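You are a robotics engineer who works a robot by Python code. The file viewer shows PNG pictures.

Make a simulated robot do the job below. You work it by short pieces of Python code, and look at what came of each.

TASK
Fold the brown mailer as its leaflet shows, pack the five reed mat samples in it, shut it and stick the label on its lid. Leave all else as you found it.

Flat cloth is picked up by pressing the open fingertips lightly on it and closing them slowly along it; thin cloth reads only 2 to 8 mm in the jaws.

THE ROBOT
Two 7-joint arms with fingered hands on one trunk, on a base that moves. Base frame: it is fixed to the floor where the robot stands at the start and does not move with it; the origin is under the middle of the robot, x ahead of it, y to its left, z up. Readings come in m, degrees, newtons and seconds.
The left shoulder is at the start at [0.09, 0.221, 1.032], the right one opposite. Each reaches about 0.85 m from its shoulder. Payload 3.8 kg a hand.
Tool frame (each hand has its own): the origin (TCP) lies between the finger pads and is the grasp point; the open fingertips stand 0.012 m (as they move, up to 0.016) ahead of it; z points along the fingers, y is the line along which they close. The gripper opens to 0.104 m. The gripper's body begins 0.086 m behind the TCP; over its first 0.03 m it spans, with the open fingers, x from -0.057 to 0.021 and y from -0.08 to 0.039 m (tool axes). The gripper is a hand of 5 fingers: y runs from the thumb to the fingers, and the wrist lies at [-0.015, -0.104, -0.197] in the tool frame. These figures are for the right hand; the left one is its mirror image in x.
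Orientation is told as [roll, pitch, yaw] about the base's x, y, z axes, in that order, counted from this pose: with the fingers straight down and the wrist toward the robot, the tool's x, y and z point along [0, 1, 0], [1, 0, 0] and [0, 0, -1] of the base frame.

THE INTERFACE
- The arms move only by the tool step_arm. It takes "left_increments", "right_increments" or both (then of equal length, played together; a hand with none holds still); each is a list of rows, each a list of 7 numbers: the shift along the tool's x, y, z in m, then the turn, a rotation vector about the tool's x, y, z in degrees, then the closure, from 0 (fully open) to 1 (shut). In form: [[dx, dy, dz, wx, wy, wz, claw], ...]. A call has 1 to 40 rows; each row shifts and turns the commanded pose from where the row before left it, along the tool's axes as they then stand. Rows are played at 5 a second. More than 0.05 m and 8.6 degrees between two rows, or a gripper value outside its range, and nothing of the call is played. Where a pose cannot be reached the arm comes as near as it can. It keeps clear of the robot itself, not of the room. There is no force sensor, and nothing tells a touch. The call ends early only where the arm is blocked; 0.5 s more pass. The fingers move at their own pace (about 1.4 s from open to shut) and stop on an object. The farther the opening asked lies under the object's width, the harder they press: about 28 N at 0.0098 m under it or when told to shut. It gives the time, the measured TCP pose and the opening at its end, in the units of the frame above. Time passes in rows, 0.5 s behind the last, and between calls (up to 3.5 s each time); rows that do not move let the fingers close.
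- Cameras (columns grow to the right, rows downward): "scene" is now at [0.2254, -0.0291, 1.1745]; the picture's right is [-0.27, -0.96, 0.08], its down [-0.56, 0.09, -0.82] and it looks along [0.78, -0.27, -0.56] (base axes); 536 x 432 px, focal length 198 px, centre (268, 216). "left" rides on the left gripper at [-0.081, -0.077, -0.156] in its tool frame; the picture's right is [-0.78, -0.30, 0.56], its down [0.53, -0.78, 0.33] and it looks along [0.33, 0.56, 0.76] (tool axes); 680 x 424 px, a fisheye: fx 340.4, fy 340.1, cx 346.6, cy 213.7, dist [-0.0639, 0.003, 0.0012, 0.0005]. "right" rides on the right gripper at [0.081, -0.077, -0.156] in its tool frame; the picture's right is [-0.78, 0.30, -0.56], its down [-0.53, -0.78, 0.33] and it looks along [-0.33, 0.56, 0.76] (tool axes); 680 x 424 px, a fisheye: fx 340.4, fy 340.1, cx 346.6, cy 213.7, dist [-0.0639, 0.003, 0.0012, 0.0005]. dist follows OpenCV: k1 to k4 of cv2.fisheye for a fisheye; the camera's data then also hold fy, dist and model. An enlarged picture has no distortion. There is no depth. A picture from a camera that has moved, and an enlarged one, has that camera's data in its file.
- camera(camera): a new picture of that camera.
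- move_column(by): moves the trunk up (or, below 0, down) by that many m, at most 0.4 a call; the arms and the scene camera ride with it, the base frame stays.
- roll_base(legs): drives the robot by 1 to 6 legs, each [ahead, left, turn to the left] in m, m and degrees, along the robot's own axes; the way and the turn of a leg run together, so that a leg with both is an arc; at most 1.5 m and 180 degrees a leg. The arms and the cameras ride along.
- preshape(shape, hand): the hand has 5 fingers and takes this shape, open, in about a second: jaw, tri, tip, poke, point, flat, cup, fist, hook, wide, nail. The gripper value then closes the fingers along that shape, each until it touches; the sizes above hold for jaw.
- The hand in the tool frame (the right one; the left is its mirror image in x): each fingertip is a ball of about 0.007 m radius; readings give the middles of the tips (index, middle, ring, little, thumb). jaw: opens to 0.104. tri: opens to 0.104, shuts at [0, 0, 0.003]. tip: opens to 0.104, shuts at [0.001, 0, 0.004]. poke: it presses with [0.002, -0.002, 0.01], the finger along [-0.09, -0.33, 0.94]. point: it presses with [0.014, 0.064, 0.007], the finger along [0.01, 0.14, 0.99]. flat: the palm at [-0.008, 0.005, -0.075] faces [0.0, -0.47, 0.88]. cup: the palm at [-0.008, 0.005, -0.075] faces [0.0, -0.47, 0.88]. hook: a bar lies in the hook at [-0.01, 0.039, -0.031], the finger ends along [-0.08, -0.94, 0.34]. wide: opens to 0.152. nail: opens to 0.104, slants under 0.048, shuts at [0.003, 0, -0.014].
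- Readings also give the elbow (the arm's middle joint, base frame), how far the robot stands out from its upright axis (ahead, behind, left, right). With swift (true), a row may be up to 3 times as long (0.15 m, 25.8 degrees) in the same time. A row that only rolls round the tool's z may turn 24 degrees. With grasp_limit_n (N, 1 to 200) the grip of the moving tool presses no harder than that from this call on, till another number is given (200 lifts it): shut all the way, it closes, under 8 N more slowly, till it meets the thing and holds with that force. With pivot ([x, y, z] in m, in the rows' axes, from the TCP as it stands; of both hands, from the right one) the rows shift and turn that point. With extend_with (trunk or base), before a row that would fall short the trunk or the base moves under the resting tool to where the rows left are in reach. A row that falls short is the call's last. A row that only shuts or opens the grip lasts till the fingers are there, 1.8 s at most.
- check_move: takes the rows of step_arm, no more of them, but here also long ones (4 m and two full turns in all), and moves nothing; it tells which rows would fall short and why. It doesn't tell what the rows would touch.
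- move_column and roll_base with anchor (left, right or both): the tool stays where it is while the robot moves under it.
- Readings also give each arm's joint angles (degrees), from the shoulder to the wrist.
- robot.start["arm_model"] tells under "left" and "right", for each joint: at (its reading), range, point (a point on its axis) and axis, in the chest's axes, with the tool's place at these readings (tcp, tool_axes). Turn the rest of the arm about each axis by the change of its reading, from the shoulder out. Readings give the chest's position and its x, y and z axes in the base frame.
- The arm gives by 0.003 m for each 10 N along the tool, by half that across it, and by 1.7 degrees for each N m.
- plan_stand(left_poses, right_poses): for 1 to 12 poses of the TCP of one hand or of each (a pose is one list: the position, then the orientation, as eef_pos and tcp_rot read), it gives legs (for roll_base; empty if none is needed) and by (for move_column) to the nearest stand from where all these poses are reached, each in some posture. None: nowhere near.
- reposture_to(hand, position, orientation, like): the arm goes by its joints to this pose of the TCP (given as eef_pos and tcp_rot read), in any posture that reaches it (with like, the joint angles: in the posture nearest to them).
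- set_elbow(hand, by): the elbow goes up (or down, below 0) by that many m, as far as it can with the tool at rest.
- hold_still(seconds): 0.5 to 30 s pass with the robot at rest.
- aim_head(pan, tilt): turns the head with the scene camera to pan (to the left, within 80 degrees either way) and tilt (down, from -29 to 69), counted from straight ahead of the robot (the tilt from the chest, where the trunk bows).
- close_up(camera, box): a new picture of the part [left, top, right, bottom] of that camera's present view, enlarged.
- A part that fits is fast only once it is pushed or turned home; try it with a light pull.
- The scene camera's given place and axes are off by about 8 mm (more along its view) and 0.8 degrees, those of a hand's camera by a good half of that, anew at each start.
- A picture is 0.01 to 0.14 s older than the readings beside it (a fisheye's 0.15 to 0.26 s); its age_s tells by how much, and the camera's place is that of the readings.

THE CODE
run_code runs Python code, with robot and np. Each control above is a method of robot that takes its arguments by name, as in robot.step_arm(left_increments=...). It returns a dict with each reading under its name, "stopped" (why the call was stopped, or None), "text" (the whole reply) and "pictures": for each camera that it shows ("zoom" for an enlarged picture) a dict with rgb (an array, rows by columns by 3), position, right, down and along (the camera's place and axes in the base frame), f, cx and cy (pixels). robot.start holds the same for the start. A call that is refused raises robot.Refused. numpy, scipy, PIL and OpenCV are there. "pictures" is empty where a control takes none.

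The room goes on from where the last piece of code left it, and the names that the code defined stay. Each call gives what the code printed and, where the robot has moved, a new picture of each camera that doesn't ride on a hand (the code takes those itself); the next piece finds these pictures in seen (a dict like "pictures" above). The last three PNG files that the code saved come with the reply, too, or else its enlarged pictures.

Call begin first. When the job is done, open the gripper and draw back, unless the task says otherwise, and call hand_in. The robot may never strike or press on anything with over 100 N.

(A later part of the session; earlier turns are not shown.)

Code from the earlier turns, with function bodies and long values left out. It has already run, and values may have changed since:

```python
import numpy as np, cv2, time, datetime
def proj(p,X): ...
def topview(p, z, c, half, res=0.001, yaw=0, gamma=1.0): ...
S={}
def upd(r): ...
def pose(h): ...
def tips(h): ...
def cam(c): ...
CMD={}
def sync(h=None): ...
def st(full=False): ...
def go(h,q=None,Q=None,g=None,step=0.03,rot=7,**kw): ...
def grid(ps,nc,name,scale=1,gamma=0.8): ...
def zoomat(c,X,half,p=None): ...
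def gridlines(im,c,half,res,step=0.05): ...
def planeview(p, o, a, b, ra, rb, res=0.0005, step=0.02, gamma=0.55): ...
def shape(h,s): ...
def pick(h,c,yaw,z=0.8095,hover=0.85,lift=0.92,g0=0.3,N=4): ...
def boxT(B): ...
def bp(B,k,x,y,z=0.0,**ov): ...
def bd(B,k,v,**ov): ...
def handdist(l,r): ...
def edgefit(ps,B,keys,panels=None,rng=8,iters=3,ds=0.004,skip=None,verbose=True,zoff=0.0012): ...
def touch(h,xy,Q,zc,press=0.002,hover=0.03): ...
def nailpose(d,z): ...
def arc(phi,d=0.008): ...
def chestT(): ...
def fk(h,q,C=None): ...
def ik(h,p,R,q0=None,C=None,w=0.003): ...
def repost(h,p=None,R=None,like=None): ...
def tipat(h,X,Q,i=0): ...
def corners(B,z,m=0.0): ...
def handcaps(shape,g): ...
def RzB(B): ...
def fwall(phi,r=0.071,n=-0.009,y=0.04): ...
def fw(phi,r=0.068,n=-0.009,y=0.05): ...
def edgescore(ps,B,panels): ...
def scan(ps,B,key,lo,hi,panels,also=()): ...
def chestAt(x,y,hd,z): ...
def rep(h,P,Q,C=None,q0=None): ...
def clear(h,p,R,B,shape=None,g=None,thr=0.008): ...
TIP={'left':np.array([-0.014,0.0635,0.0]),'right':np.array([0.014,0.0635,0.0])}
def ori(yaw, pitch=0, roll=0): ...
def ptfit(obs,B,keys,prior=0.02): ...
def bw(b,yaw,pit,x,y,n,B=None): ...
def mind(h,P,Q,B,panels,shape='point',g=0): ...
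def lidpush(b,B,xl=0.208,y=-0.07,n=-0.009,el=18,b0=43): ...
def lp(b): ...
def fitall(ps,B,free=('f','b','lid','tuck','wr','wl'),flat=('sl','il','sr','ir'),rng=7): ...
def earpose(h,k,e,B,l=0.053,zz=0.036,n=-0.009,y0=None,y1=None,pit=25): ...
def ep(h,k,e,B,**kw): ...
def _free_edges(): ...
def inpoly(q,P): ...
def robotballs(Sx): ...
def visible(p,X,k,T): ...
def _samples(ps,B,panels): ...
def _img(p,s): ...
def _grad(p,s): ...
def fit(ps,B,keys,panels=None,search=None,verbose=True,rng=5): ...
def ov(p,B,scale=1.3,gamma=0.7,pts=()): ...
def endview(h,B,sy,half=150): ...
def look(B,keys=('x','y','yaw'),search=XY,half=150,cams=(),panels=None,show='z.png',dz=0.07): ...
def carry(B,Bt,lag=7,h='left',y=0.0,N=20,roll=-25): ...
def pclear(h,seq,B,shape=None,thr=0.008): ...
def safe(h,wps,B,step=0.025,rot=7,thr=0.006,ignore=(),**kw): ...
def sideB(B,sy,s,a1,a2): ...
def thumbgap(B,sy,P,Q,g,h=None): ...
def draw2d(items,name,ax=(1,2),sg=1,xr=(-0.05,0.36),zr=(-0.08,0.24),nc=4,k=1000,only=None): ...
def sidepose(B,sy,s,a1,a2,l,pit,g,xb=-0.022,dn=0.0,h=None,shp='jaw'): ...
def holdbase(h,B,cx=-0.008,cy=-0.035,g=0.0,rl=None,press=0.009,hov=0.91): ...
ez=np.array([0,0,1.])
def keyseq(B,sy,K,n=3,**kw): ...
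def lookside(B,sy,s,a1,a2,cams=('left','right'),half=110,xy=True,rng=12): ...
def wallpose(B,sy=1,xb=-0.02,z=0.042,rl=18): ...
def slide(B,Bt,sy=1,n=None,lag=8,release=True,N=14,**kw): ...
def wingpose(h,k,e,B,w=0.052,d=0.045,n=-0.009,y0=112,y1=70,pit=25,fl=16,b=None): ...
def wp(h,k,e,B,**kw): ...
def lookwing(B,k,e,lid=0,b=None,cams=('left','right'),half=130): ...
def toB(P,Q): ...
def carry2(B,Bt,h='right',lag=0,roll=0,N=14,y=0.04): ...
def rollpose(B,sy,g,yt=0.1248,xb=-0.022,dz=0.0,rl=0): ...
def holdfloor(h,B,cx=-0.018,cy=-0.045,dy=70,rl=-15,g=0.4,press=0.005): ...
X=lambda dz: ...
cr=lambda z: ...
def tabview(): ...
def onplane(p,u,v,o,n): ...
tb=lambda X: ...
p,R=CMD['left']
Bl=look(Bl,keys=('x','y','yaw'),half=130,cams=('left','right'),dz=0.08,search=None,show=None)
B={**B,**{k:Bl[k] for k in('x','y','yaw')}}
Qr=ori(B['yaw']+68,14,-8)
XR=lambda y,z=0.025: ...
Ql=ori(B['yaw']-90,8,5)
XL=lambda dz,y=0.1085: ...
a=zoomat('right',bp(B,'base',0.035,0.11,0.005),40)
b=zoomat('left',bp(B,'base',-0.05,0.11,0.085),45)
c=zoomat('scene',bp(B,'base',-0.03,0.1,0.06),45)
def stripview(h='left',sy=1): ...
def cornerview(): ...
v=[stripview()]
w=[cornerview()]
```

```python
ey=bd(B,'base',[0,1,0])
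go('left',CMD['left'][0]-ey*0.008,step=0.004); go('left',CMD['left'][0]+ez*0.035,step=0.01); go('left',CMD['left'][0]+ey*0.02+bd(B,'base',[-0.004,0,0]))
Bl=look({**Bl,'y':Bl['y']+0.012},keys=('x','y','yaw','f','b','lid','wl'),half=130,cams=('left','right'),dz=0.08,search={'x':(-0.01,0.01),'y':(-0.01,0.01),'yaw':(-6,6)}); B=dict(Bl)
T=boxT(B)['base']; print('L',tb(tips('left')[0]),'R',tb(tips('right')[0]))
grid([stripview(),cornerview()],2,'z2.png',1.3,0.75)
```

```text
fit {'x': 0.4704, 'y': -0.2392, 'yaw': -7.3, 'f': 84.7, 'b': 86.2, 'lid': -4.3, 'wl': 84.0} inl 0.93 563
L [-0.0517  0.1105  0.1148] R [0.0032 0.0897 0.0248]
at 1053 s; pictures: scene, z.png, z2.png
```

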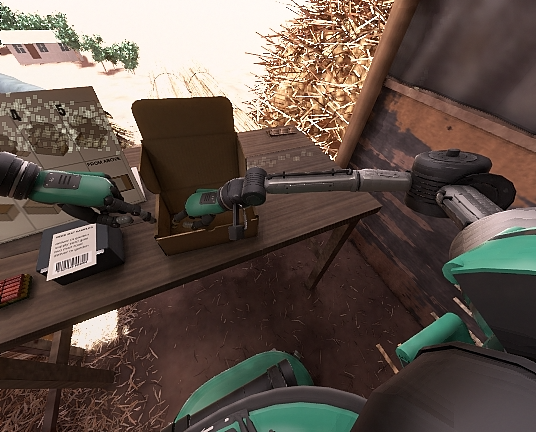

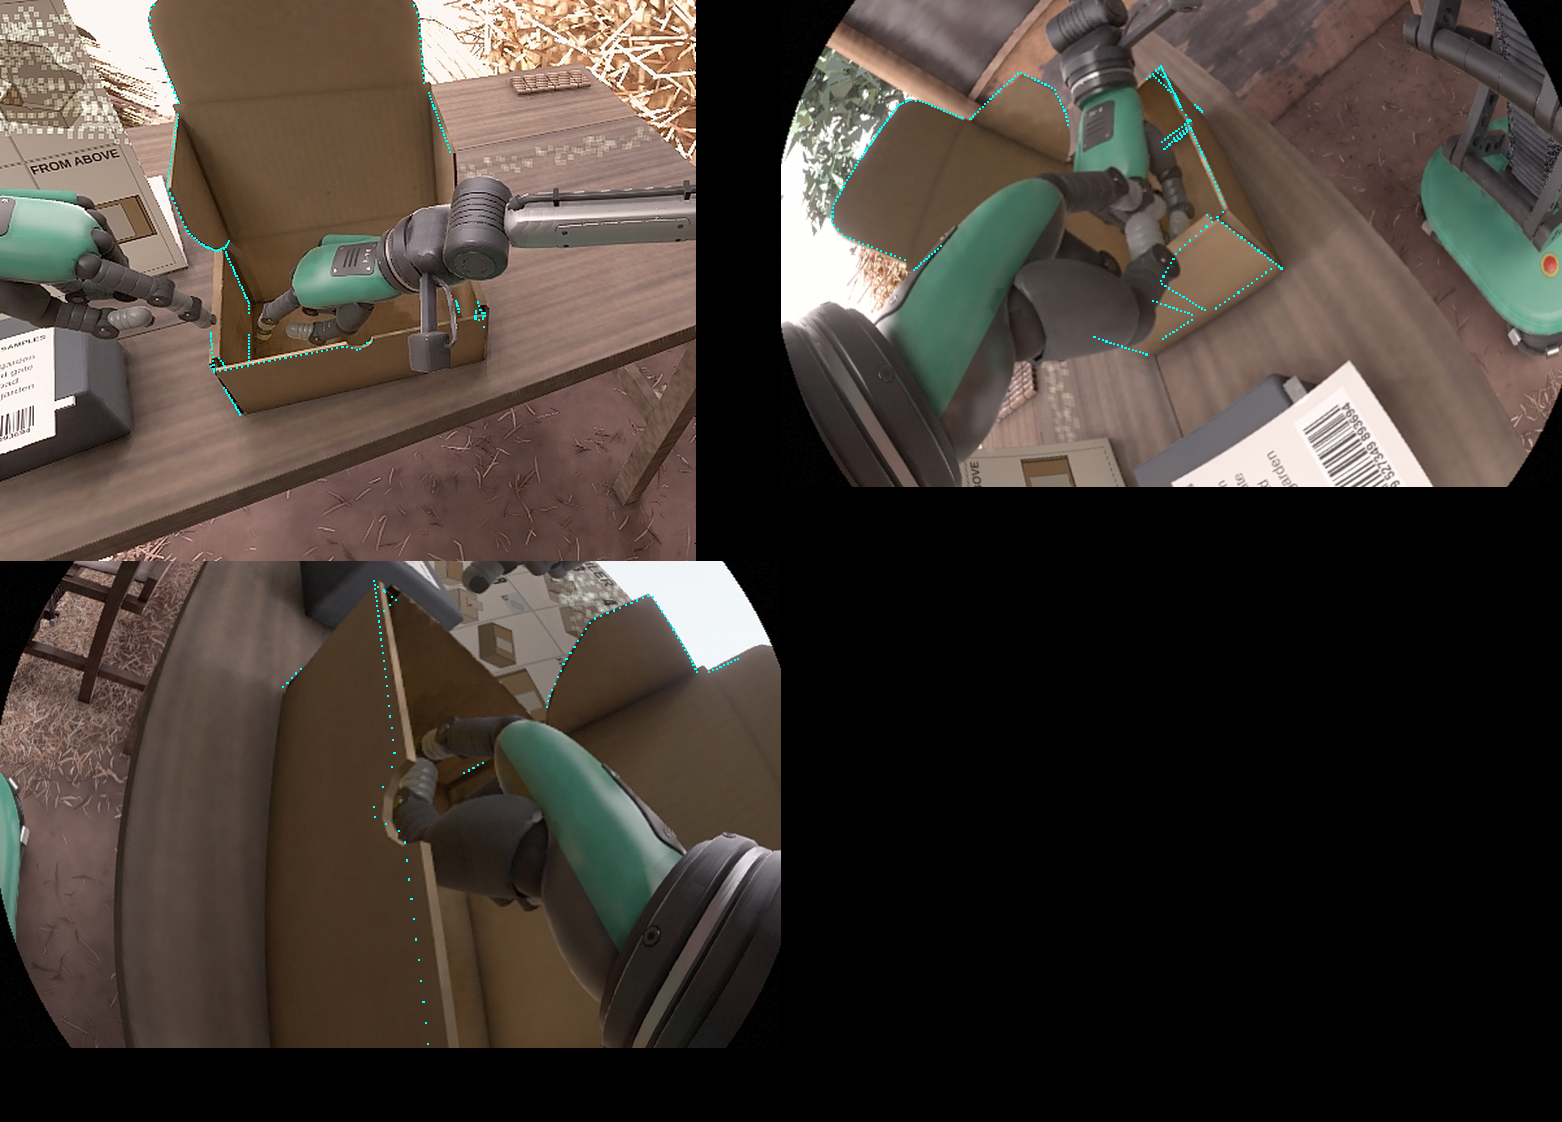

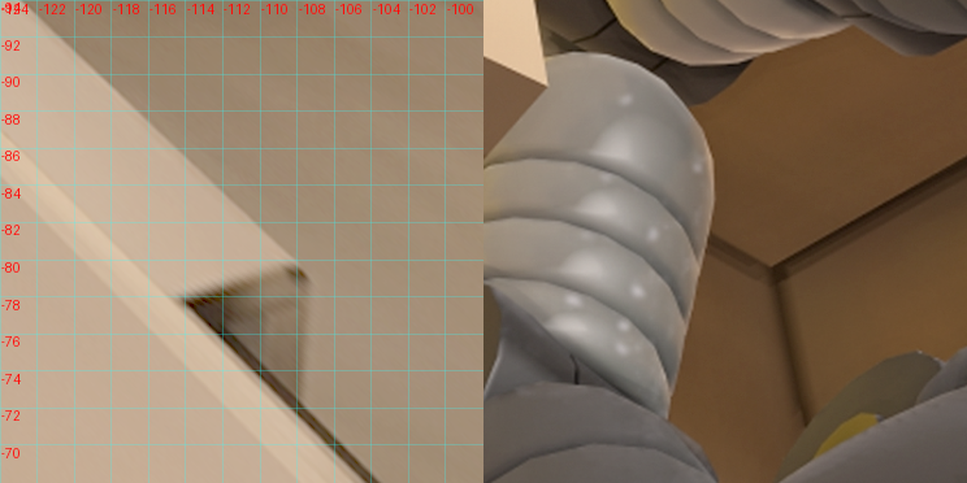

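```python
Qr=ori(B['yaw']+68,14,-8); Ql=ori(B['yaw']-90,8,5)
go('left',XL(0.012,0.1115),Ql); sync('left'); go('left',XL(0.003,0.1115),Ql,step=0.004)
tp=tips('left')[0]; print(tb(tp))
z=zoomat('scene',bp(B,'base',-0.045,0.111,0.08),45)
pts=[tp,tp-ez*0.007]+[bp(B,'base',x,y,0.0835) for x in(-0.066,-0.02) for y in(0.1087,0.1183)]
im=ov(z,{**B,'x':9},3.0,0.6,pts); u,v=proj(z,tp)*3; im=im[int(v)-250:int(v)+350,int(u)-300:int(u)+300]
l=zoomat('left',bp(B,'base',-0.05,0.11,0.085),45)
grid([im,ov(l,{**B,'x':9},1.0,0.6,pts)],2,'z2.png',1,1)
```

```text
[-0.0441  0.1131  0.0972]
at 1054 s; pictures: scene, z2.png
```

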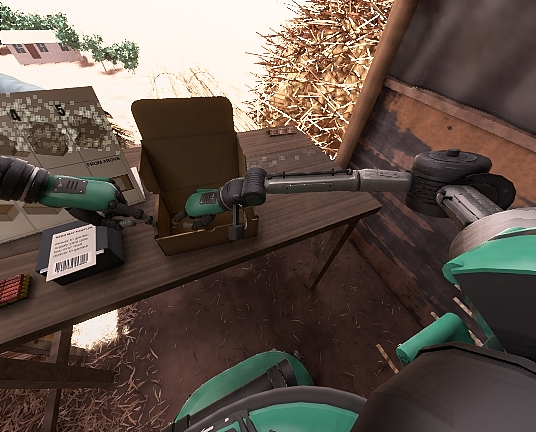

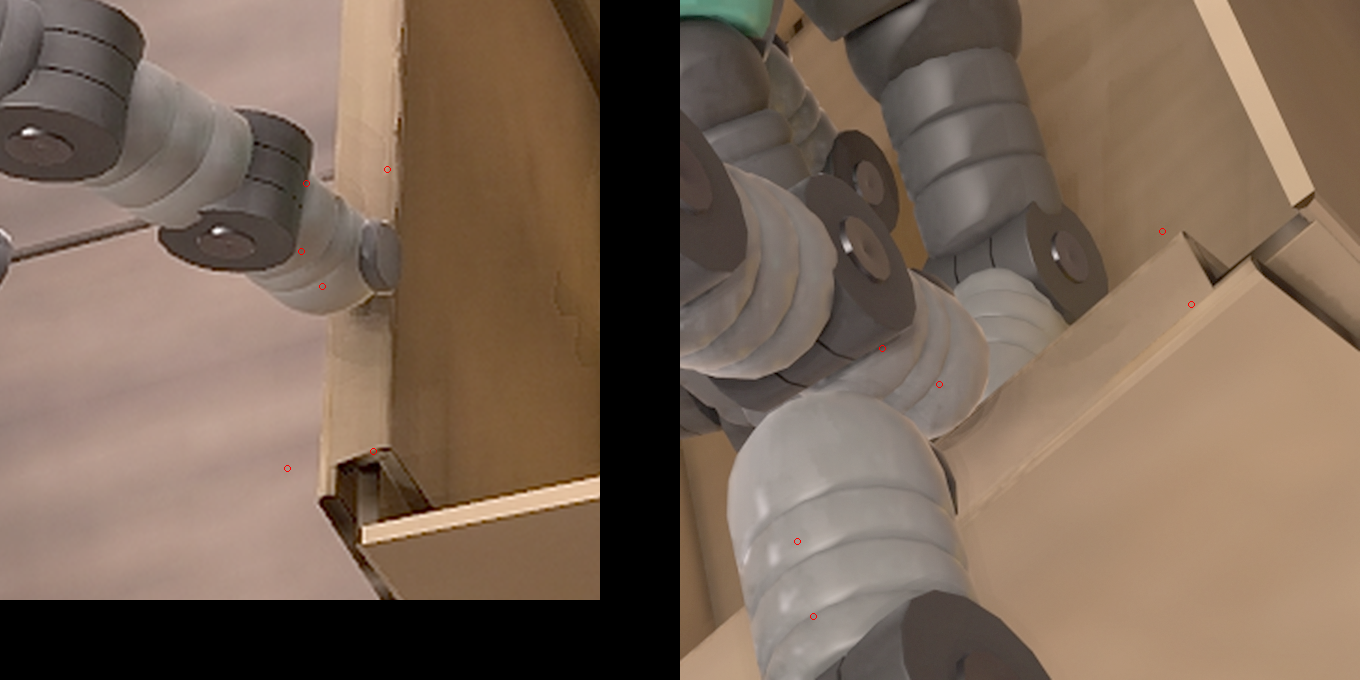

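```python
sync('left'); p0=CMD['left'][0].copy(); T=boxT(B)['base']
v=[stripview()]
go('left',p0-ez*0.010,step=0.002); print('L',tb(tips('left')[0]),pose('left')[0]-CMD['left'][0])
go('left',p0-ez*0.016,step=0.002); print('L',tb(tips('left')[0]),pose('left')[0]-CMD['left'][0]); v.append(stripview())
sync('right'); print(tb(tips('right')[0])); r0=CMD['right'][0].copy(); y0=tb(tips('right')[0])[1]; ey=bd(B,'base',[0,1,0]); w=[cornerview()]*2
for y in(0.096,0.0975,0.0985):
    go('right',r0+ey*(y-y0),step=0.002); print('R',y,tb(tips('right')[0]),'L',tb(tips('left')[0]),tb(pose('left')[0])); v.append(stripview()); w.append(cornerview())
grid(v+w,5,'z2.png',1,0.75)
```

```text
L [-0.0447  0.1096  0.0896] [-0.0003 -0.0019  0.0023]
L [-0.044   0.1057  0.0905] [-0.0002 -0.0031  0.0053]
[0.0028 0.0894 0.0246]
R 0.096 [0.0024 0.0945 0.0243] L [-0.0438  0.1094  0.0896] [-0.0289  0.171   0.0793]
R 0.0975 [0.003  0.0951 0.0244] L [-0.044   0.1086  0.0899] [-0.0289  0.1708  0.0798]
R 0.0985 [0.0022 0.0968 0.0245] L [-0.044   0.1072  0.0903] [-0.0289  0.1694  0.0801]
at 1059 s; pictures: scene, z2.png
```

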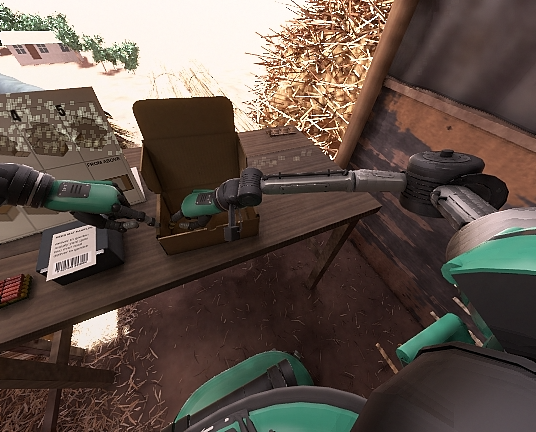

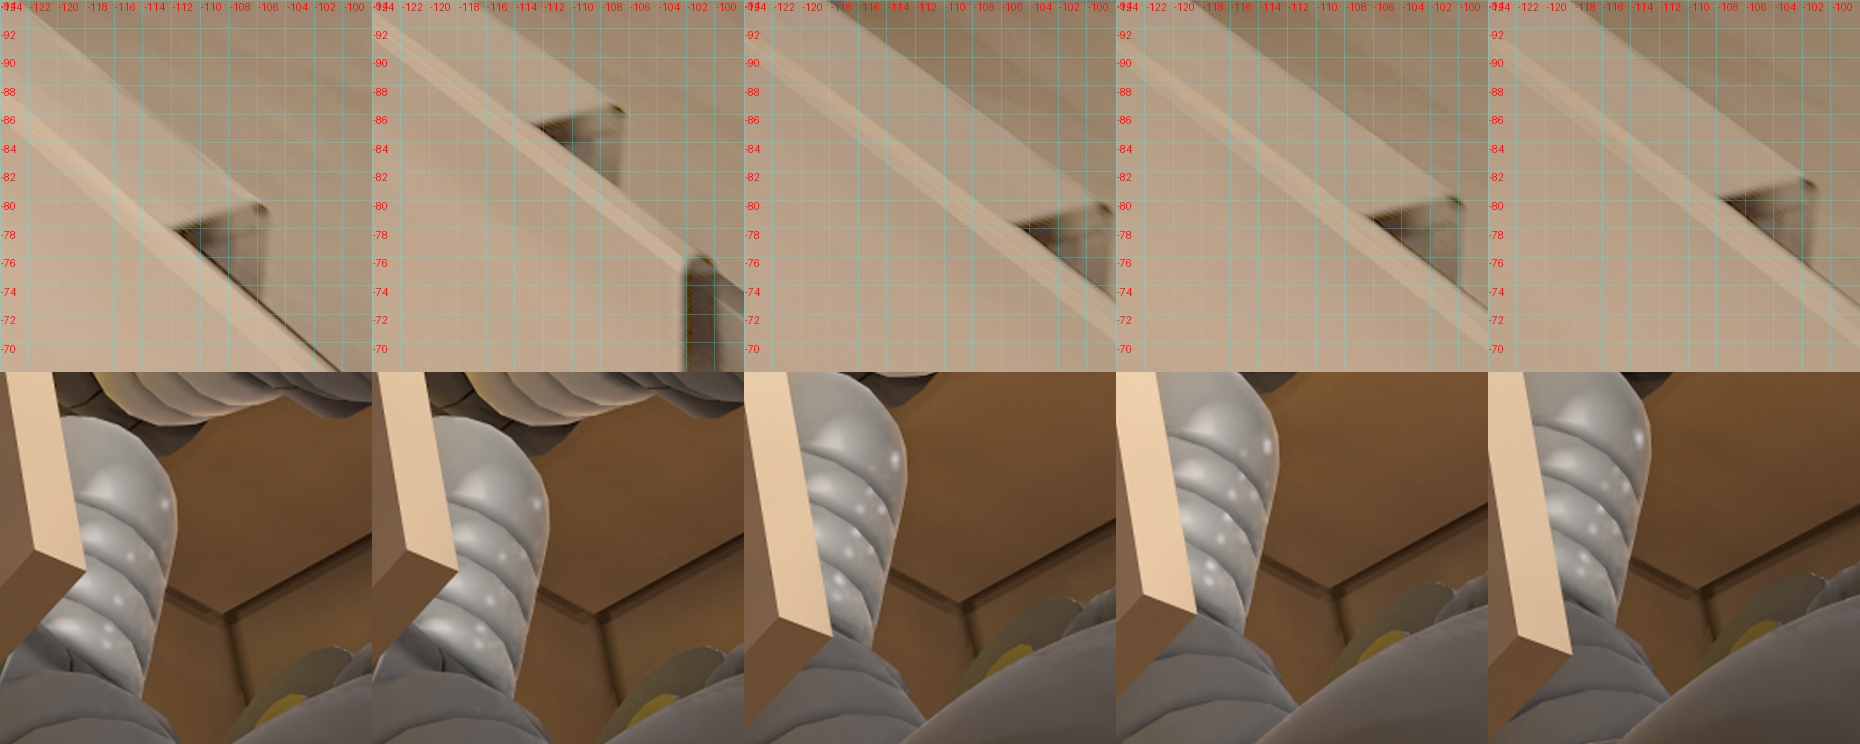

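```python
def sceneview():
    z=zoomat('scene',bp(B,'base',-0.045,0.111,0.08),45); u,v=proj(z,bp(B,'base',-0.045,0.105,0.08)); im=np.asarray(z['rgb'])[int(v)-70:int(v)+100,int(u)-70:int(u)+100]; return cv2.resize(im,(372,372),interpolation=cv2.INTER_CUBIC)
v=[stripview()]; w=[sceneview()]
go('right',r0+ey*(0.0995-y0)); print('R',tb(tips('right')[0]),'L',tb(tips('left')[0])); v.append(stripview()); w.append(sceneview())
go('left',p0-ez*0.019+ey*0.001,step=0.001); print('L',tb(tips('left')[0]),pose('left')[0]-CMD['left'][0],S['left_fingertips'][0]); v.append(stripview()); w.append(sceneview())
grid(v+w,3,'z2.png',1.3,0.75)
```

```text
R [0.0037 0.0974 0.0245] L [-0.044   0.1074  0.0902]
L [-0.0436  0.107   0.0893] [ 0.0001 -0.0061  0.0084] [-0.0143, 0.0637, -0.0007]
at 1061 s; pictures: scene, z2.png
```

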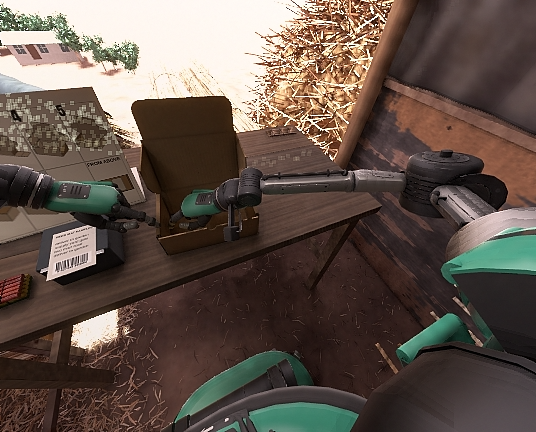

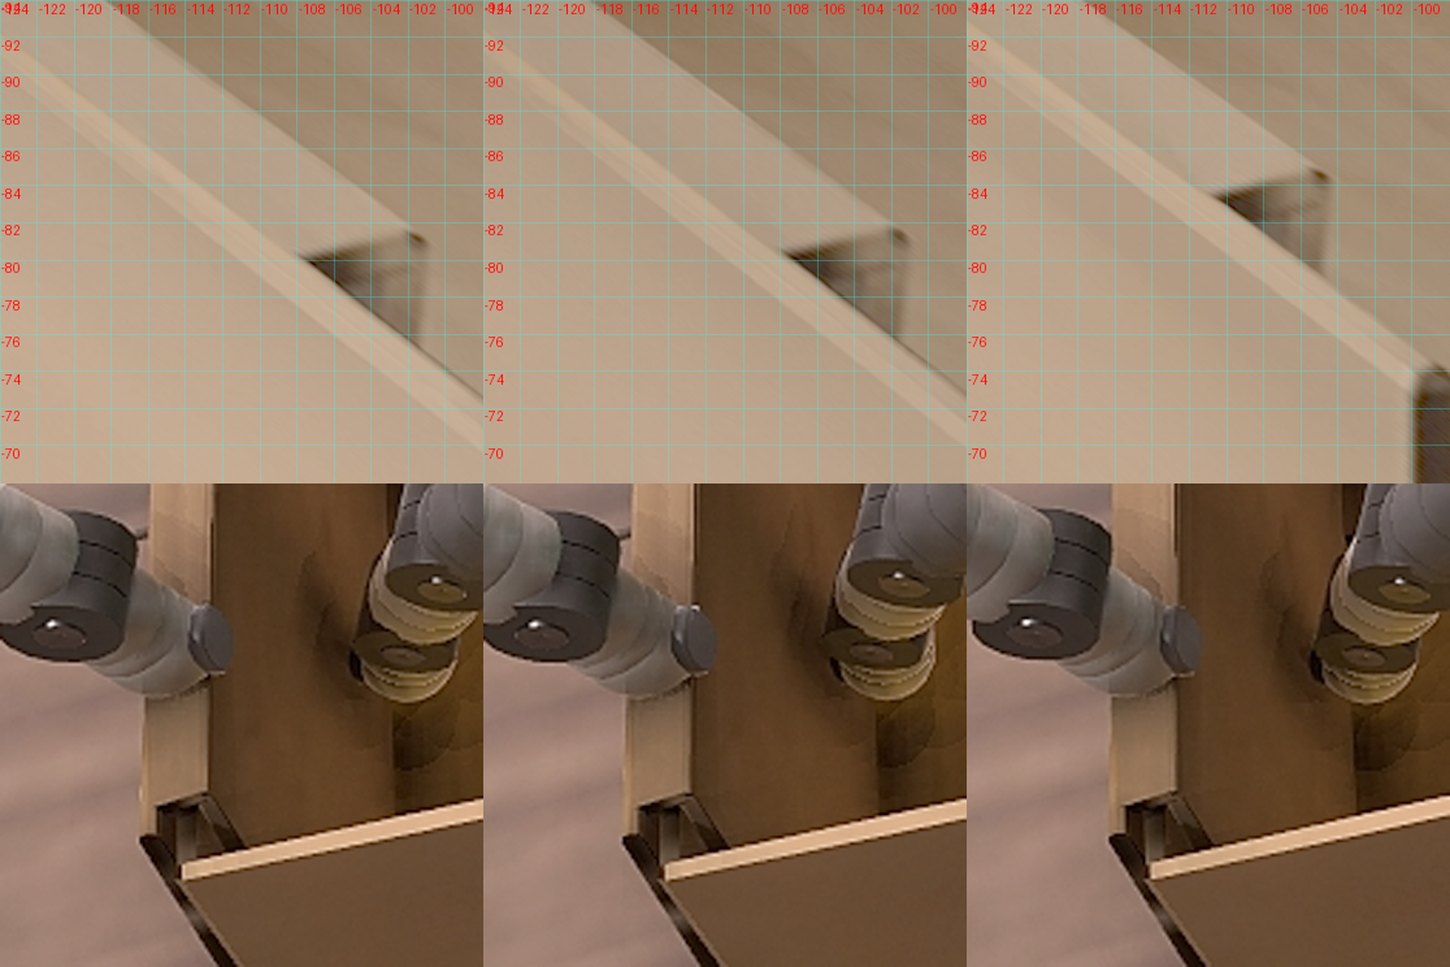

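```python
v=[];w=[]
go('right',r0+ey*(0.1008-y0)); print('R',tb(tips('right')[0]),'L',tb(tips('left')[0])); v.append(stripview()); w.append(sceneview())
go('left',p0-ez*0.023+ey*0.003,step=0.001); print('L',tb(tips('left')[0]),pose('left')[0]-CMD['left'][0],S['left_fingertips'][0]); v.append(stripview()); w.append(sceneview())
go('right',r0+ey*(0.102-y0)); print('R',tb(tips('right')[0]),'L',tb(tips('left')[0])); v.append(stripview()); w.append(sceneview())
grid(v+w,3,'z2.png',1.3,0.75)
```

```text
R [0.0025 0.0975 0.0241] L [-0.0438  0.1069  0.0894]
L [-0.0438  0.1086  0.0884] [ 0.0002 -0.0063  0.0113] [-0.0145, 0.0639, -0.0003]
R [0.0039 0.1002 0.0244] L [-0.0435  0.111   0.0881]
at 1063 s; pictures: scene, z2.png
```

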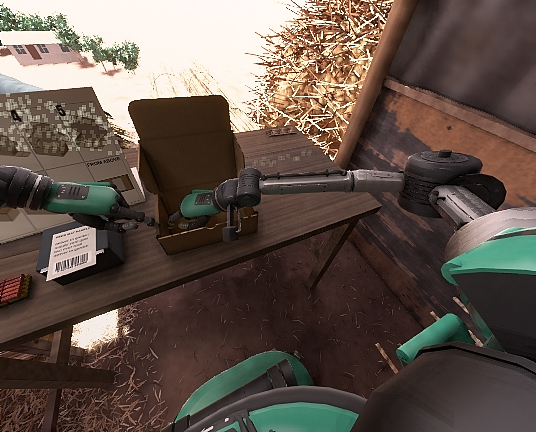

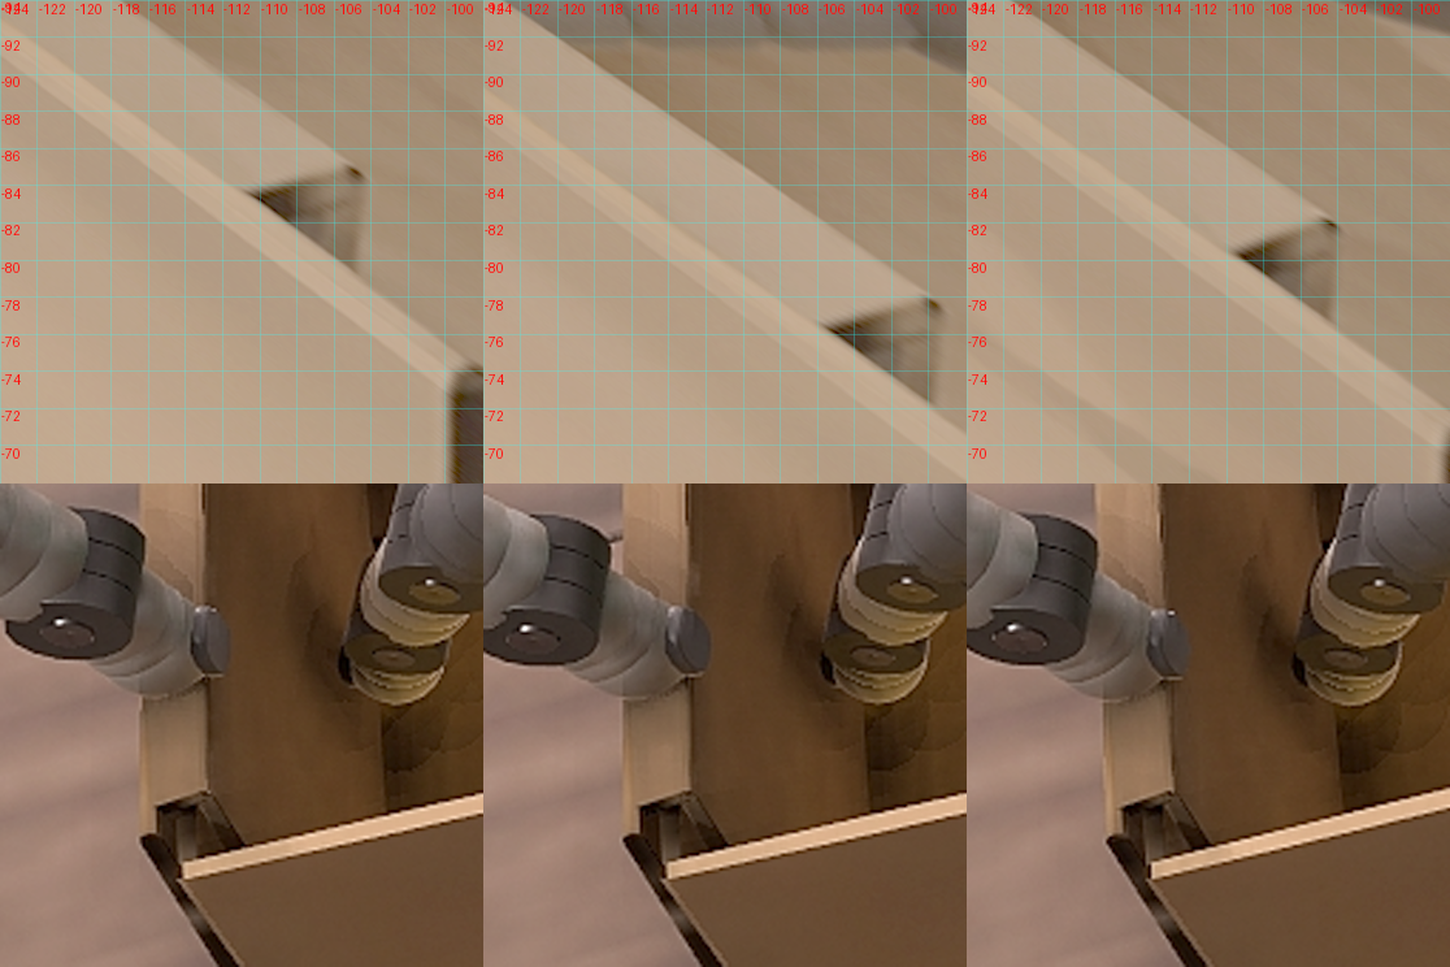

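```python
go('right',r0+ey*(0.088-y0),step=0.002)
go('left',p0-ez*0.008+ey*0.0,step=0.002); go('left',p0+ez*0.012,step=0.003)
sync(); go('right',CMD['right'][0]+ez*0.085-ey*0.02,step=0.015)
Bl=look(B,keys=('x','y','yaw','f','b','lid','wl'),half=130,cams=('left','right'),dz=0.08,search={'x':(-0.01,0.01),'y':(-0.01,0.01),'yaw':(-6,6)}); B=dict(Bl)
a=zoomat('right',bp(B,'base',0.036,0.109,0.002),22); b=zoomat('right',bp(B,'base',-0.036,0.109,0.002),22)
grid([a,b,stripview()],3,'z2.png',0.9,0.55)
```

```text
fit {'x': 0.4771, 'y': -0.2397, 'yaw': -4.1, 'f': 84.9, 'b': 85.3, 'lid': -2.4, 'wl': 83.7} inl 0.93 709
at 1072 s; pictures: scene, z.png, z2.png
```

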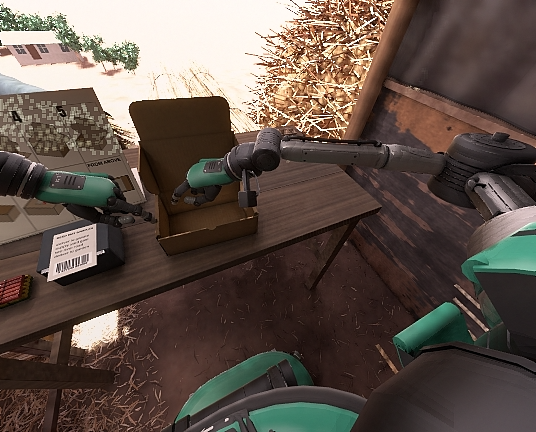

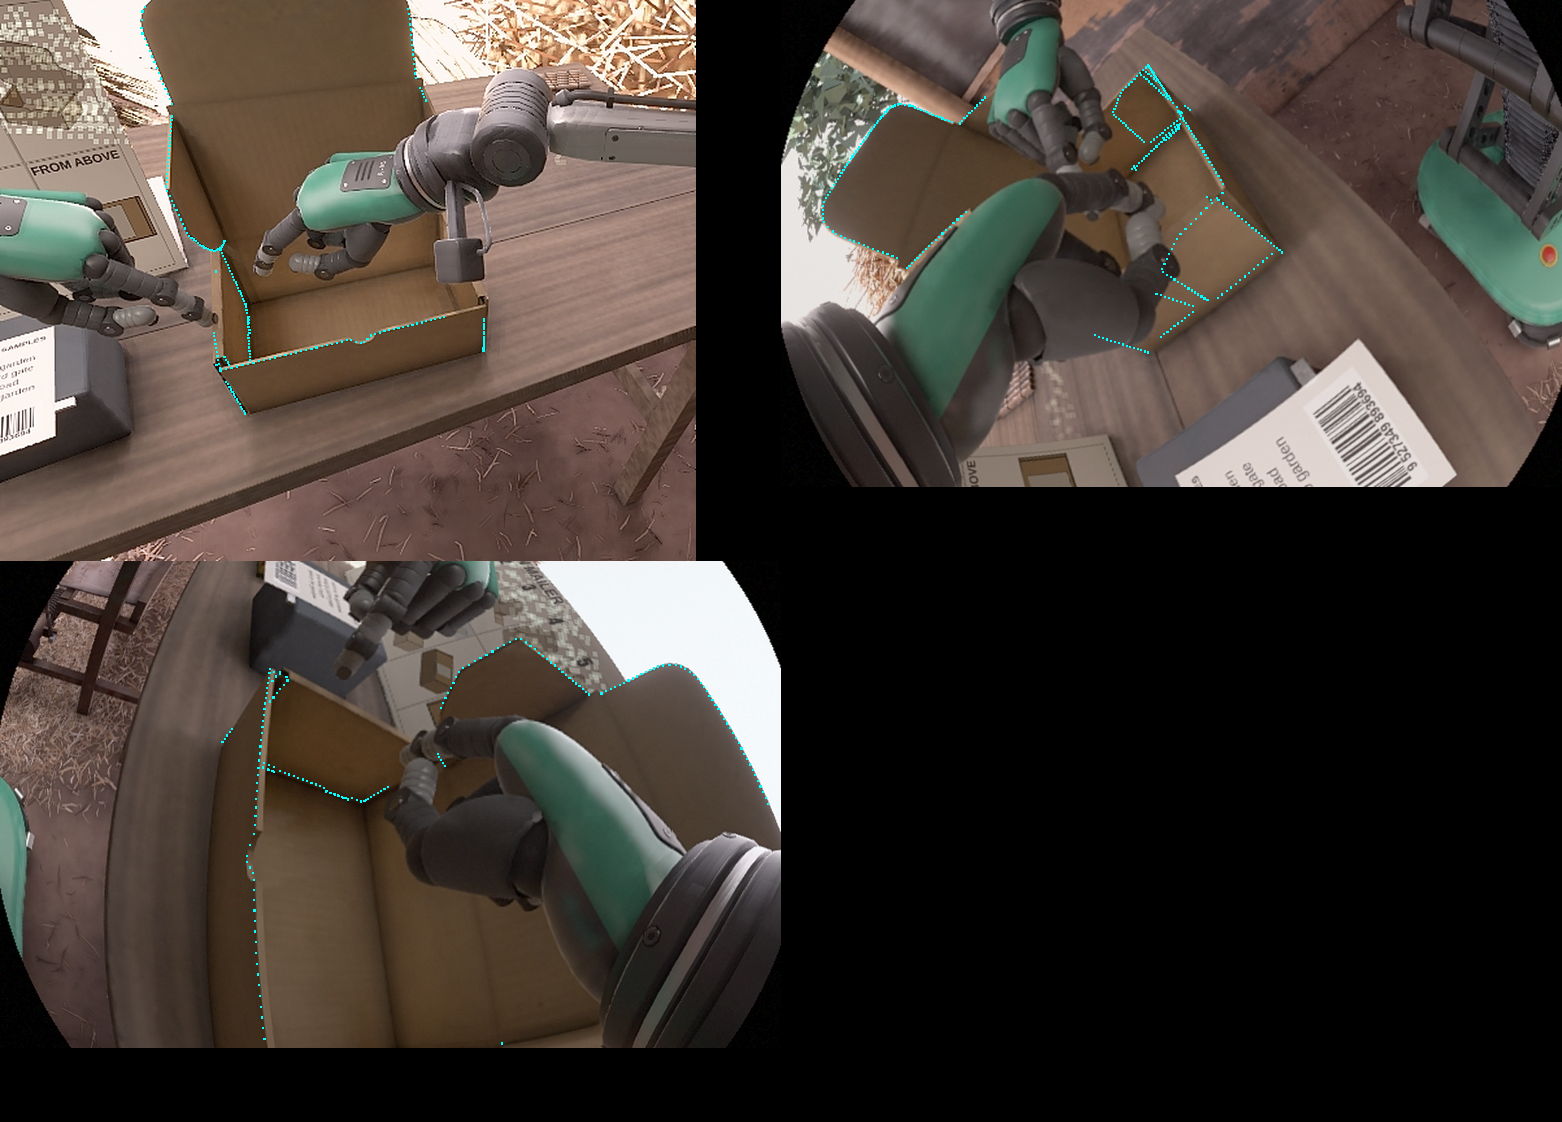

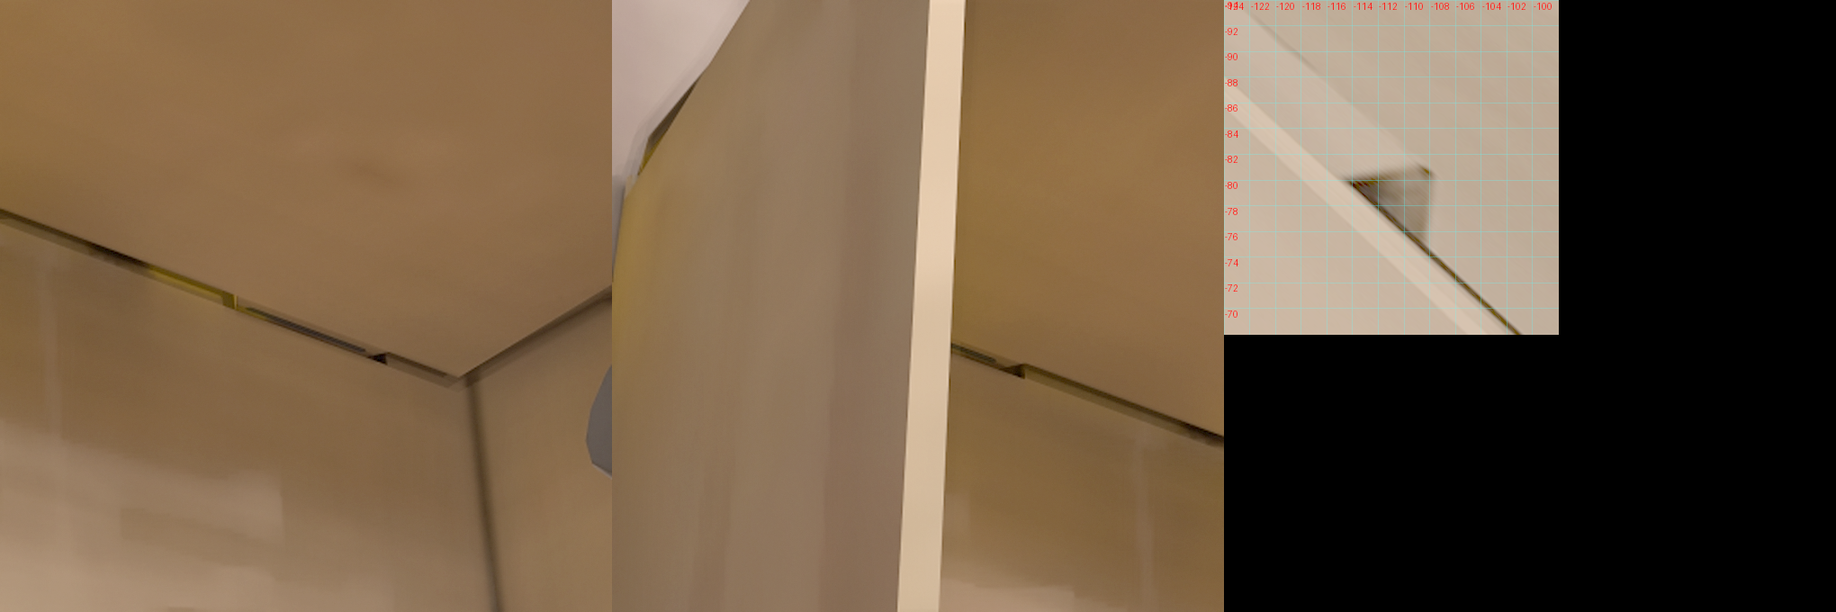

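```python
st(); BX=dict(B); print(B)
ps=[cam('scene'),cam('left'),cam('right')]
z=zoomat('scene',[0.48,-0.24,0.88],120,ps[0])
grid([ps[0],z,ps[1],ps[2]],2,'a.png')
```

```text
left: p=[ 0.4645 -0.0649  0.901 ] rpy=[  5.1  -7.8 -98. ] w=0.0959 point elb=[0.211 0.258 1.092] q=[89.6, 52.3, -84.1, 93.5, 122.3, -62.5, -68.5] err=[-0.1 -0.1 -0.1]mm 0.1deg
right: p=[ 0.4686 -0.2331  0.8964] rpy=[ -8.5 -13.7  63.8] w=0.0 point elb=[ 0.192 -0.624  1.09 ] q=[87.7, 56.6, -87.4, 114.9, 76.9, -35.0, -5.1] err=[-1.5 -0.3 -0.2]mm 0.0deg
base [-0.0454 -0.1743 -0.3   ] chest [-0.0267 -0.1744  1.1327] t 1072.1
{'x': 0.4771488489132057, 'y': -0.23967935738995727, 'yaw': -4.138837412147646, 'f': 84.85277727066705, 'b': 85.25561421706666, 'lid': -2.3638785721519118, 'wr': 87.79326103116364, 'ebr': 87.8967768658792, 'tuck': -0.7107802537793145, 'wl': 83.73491123024664, 'ebl': 88.1859842278511, 'efr': 89.86804278220531, 'efl': 84.27927661861695, 'sl': 91, 'tl': 72, 'il': 107, 'sr': 91, 'tr': 90, 'ir': 89}
at 1072 s; pictures: a.png
```

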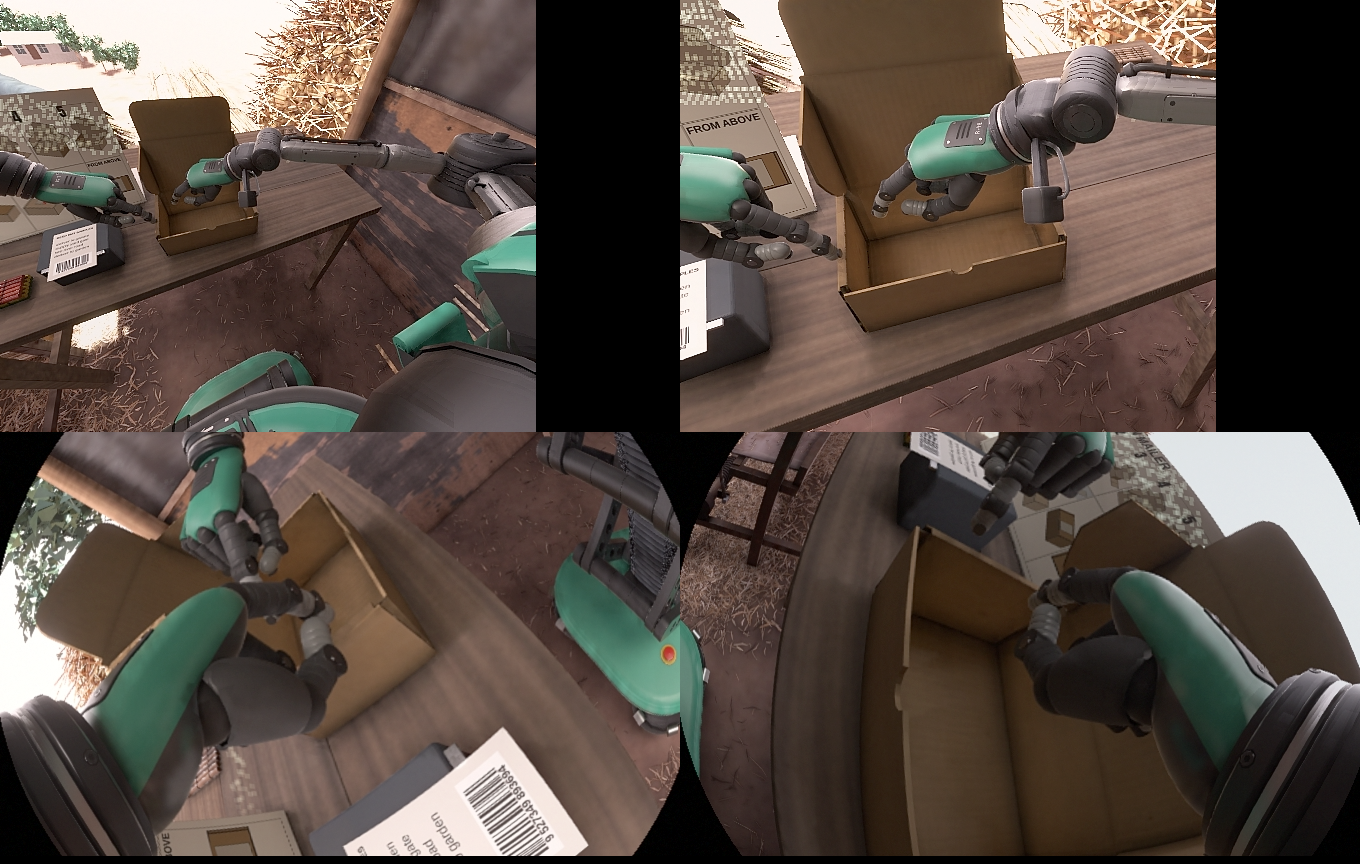

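```python
B.update(sl=91,tl=82,il=97); BX=dict(B); sync()
safe('right',[([0.44,-0.26,0.95],None),([0.36,-0.40,0.98],ori(45))],B,thr=0.003)
safe('left',[([0.44,-0.04,0.95],None),([0.40,0.05,0.97],ori(-50))],B,thr=0.003)
shape('left','jaw'); shape('right','jaw'); sync()
rep('left',[0.44,0.219,0.83],ori(3.5),q0=S['left_joint angles'])
for yy in(0,): rep('left',bp(B,'base',-0.005,0,0.02),ori(B['yaw']),q0=S['left_joint angles'])
st()
```

```text
clear {}
clear {}
left [0.44  0.219 0.83 ] [ 83  91 -91 116  58 -44  43]  0.0 elb [0.04 0.34 1.12] wr [0.33 0.23 1.03]
left [ 0.472 -0.239  0.822] [ 83  17 -91  97  38 -79  82]  0.0 elb [0.29 0.1  1.05] wr [ 0.37 -0.22  1.02]
left: p=[0.3985 0.0501 0.9704] rpy=[  0.1  -0.3 -49.9] w=0.0973 jaw elb=[0.078 0.331 1.132] q=[97.2, 83.2, -80.2, 123.9, 100.2, -59.6, -10.2] err=[0. 0. 0.]mm 0.0deg
right: p=[ 0.3594 -0.4002  0.9794] rpy=[-0.  -0.2 44.9] w=0.0943 jaw elb=[ 0.041 -0.688  1.13 ] q=[97.6, 89.9, -78.0, 133.4, 97.9, -60.3, -1.4] err=[0. 0. 0.]mm 0.0deg
base [-0.0454 -0.1743 -0.3   ] chest [-0.0265 -0.1744  1.1321] t 1079.1
at 1079 s; pictures: scene
```

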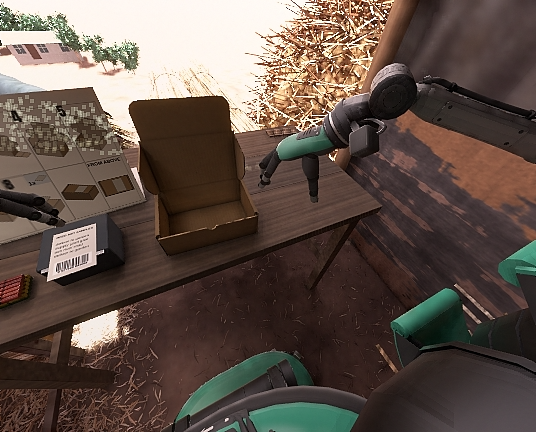

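```python
safe('left',[([0.42,0.19,0.93],ori(3.5),0.3)],B)
upd(robot.aim_head(pan=15,tilt=42)); sync()
pl=cam('left'); psn=cam('scene'); zs=zoomat('scene',[0.44,0.219,0.82],70,psn); zl=zoomat('left',[0.44,0.219,0.82],140,pl)
ztop=0.8005+3*0.0087
a=gridlines(topview(zs,ztop,(0.44,0.219),(0.1,0.06),0.00025,0,0.7),(0.44,0.219),(0.1,0.06),0.00025,0.02)
b=gridlines(topview(zl,ztop,(0.44,0.219),(0.1,0.06),0.00025,0,0.7),(0.44,0.219),(0.1,0.06),0.00025,0.02)
grid([zs,zl,a,b],2,'a.png',1,1)
```

```text
clear {}
at 1085 s; pictures: scene, a.png
```

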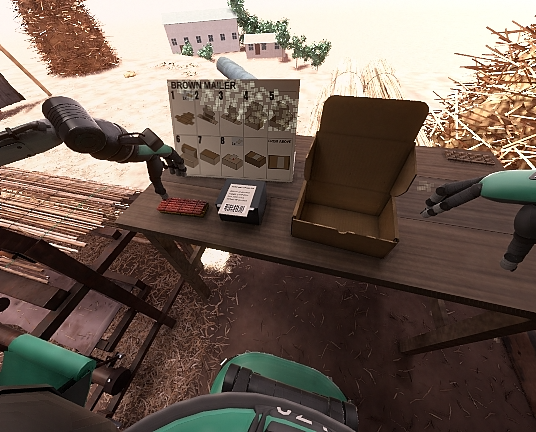

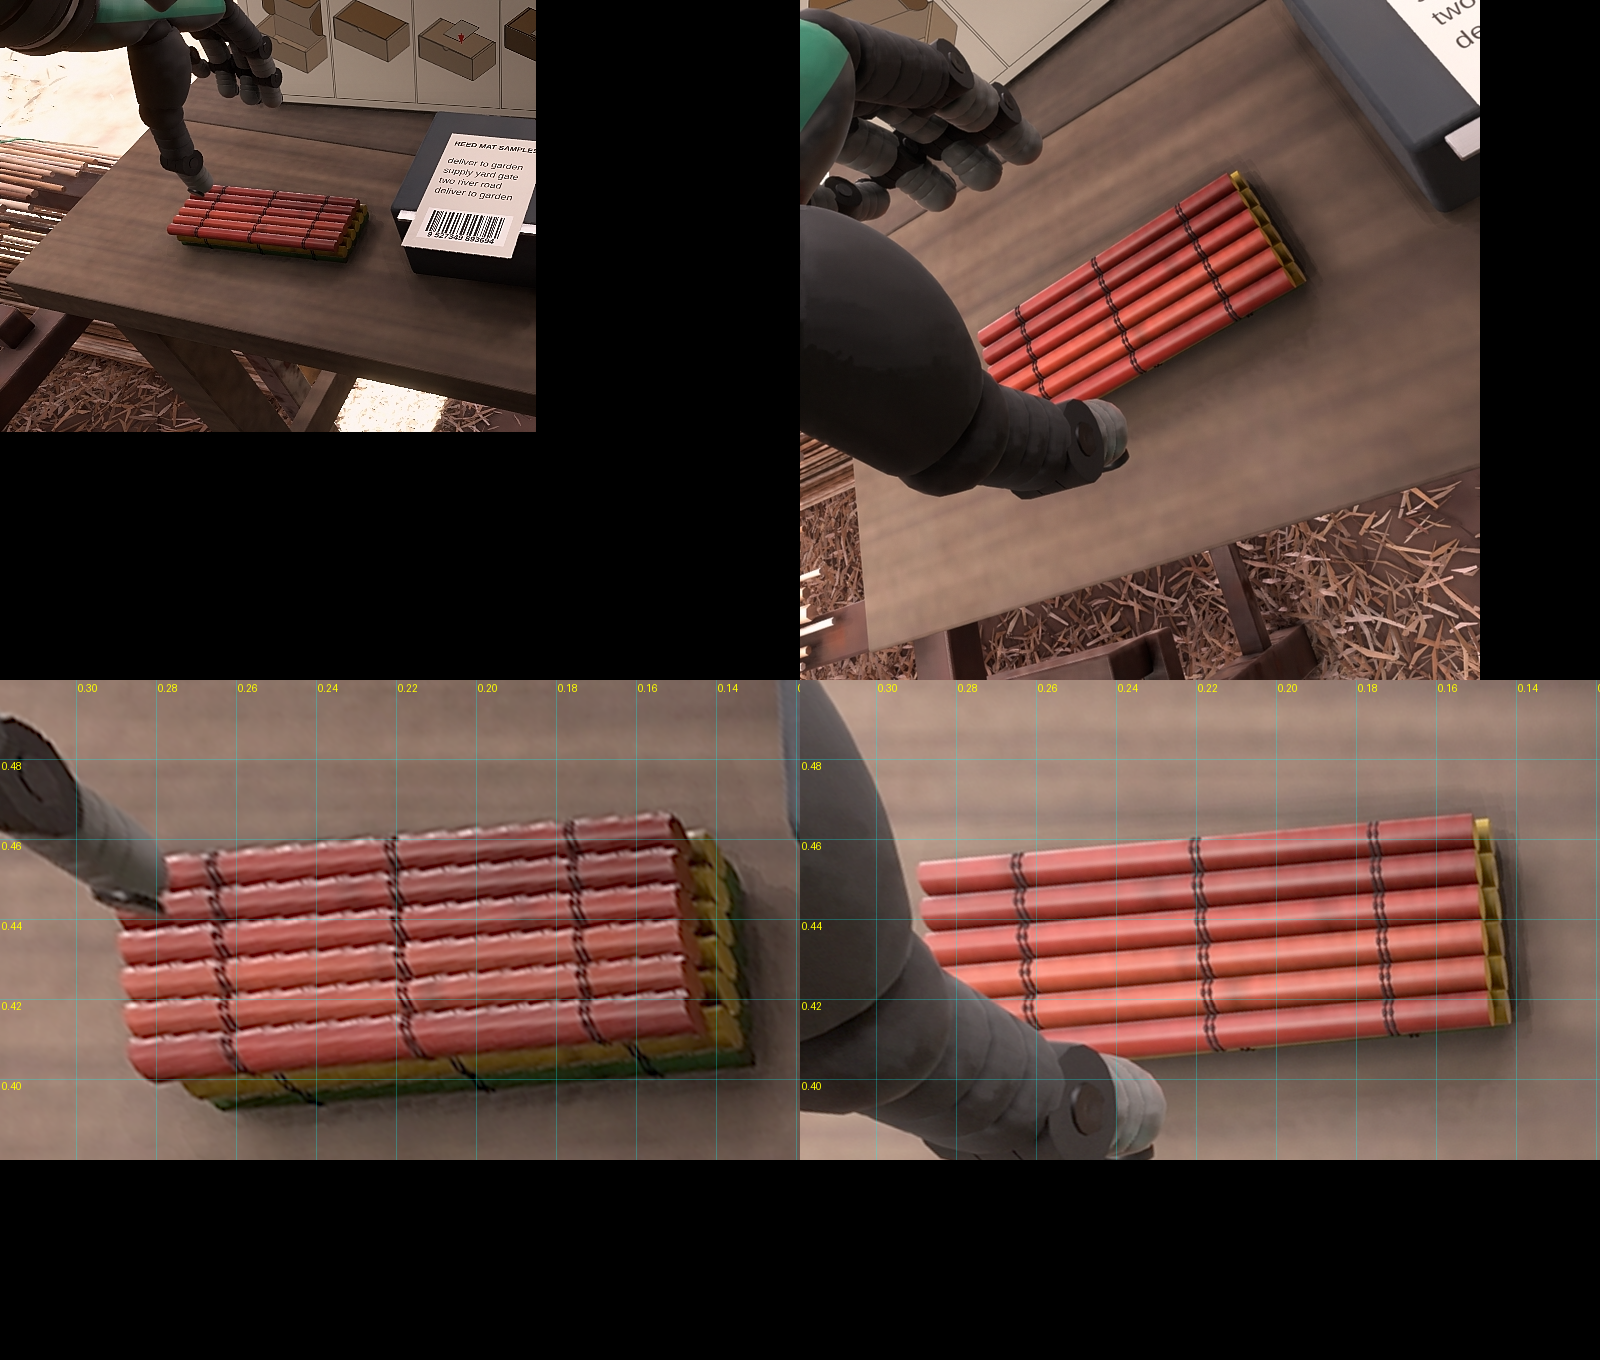

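```python
SC=(0.435,0.2165)
pick('left',SC,4.6,z=0.8268,hover=0.87,lift=0.93)
pl=cam('left'); zs=zoomat('scene',[0.44,0.219,0.86],70); grid([zs,pl],2,'a.png',1.2,0.8)
```

```text
down [0.4361 0.2132 0.8287]
w 0.0483
w 0.0483
w 0.0483
at 1093 s; pictures: scene, a.png
```

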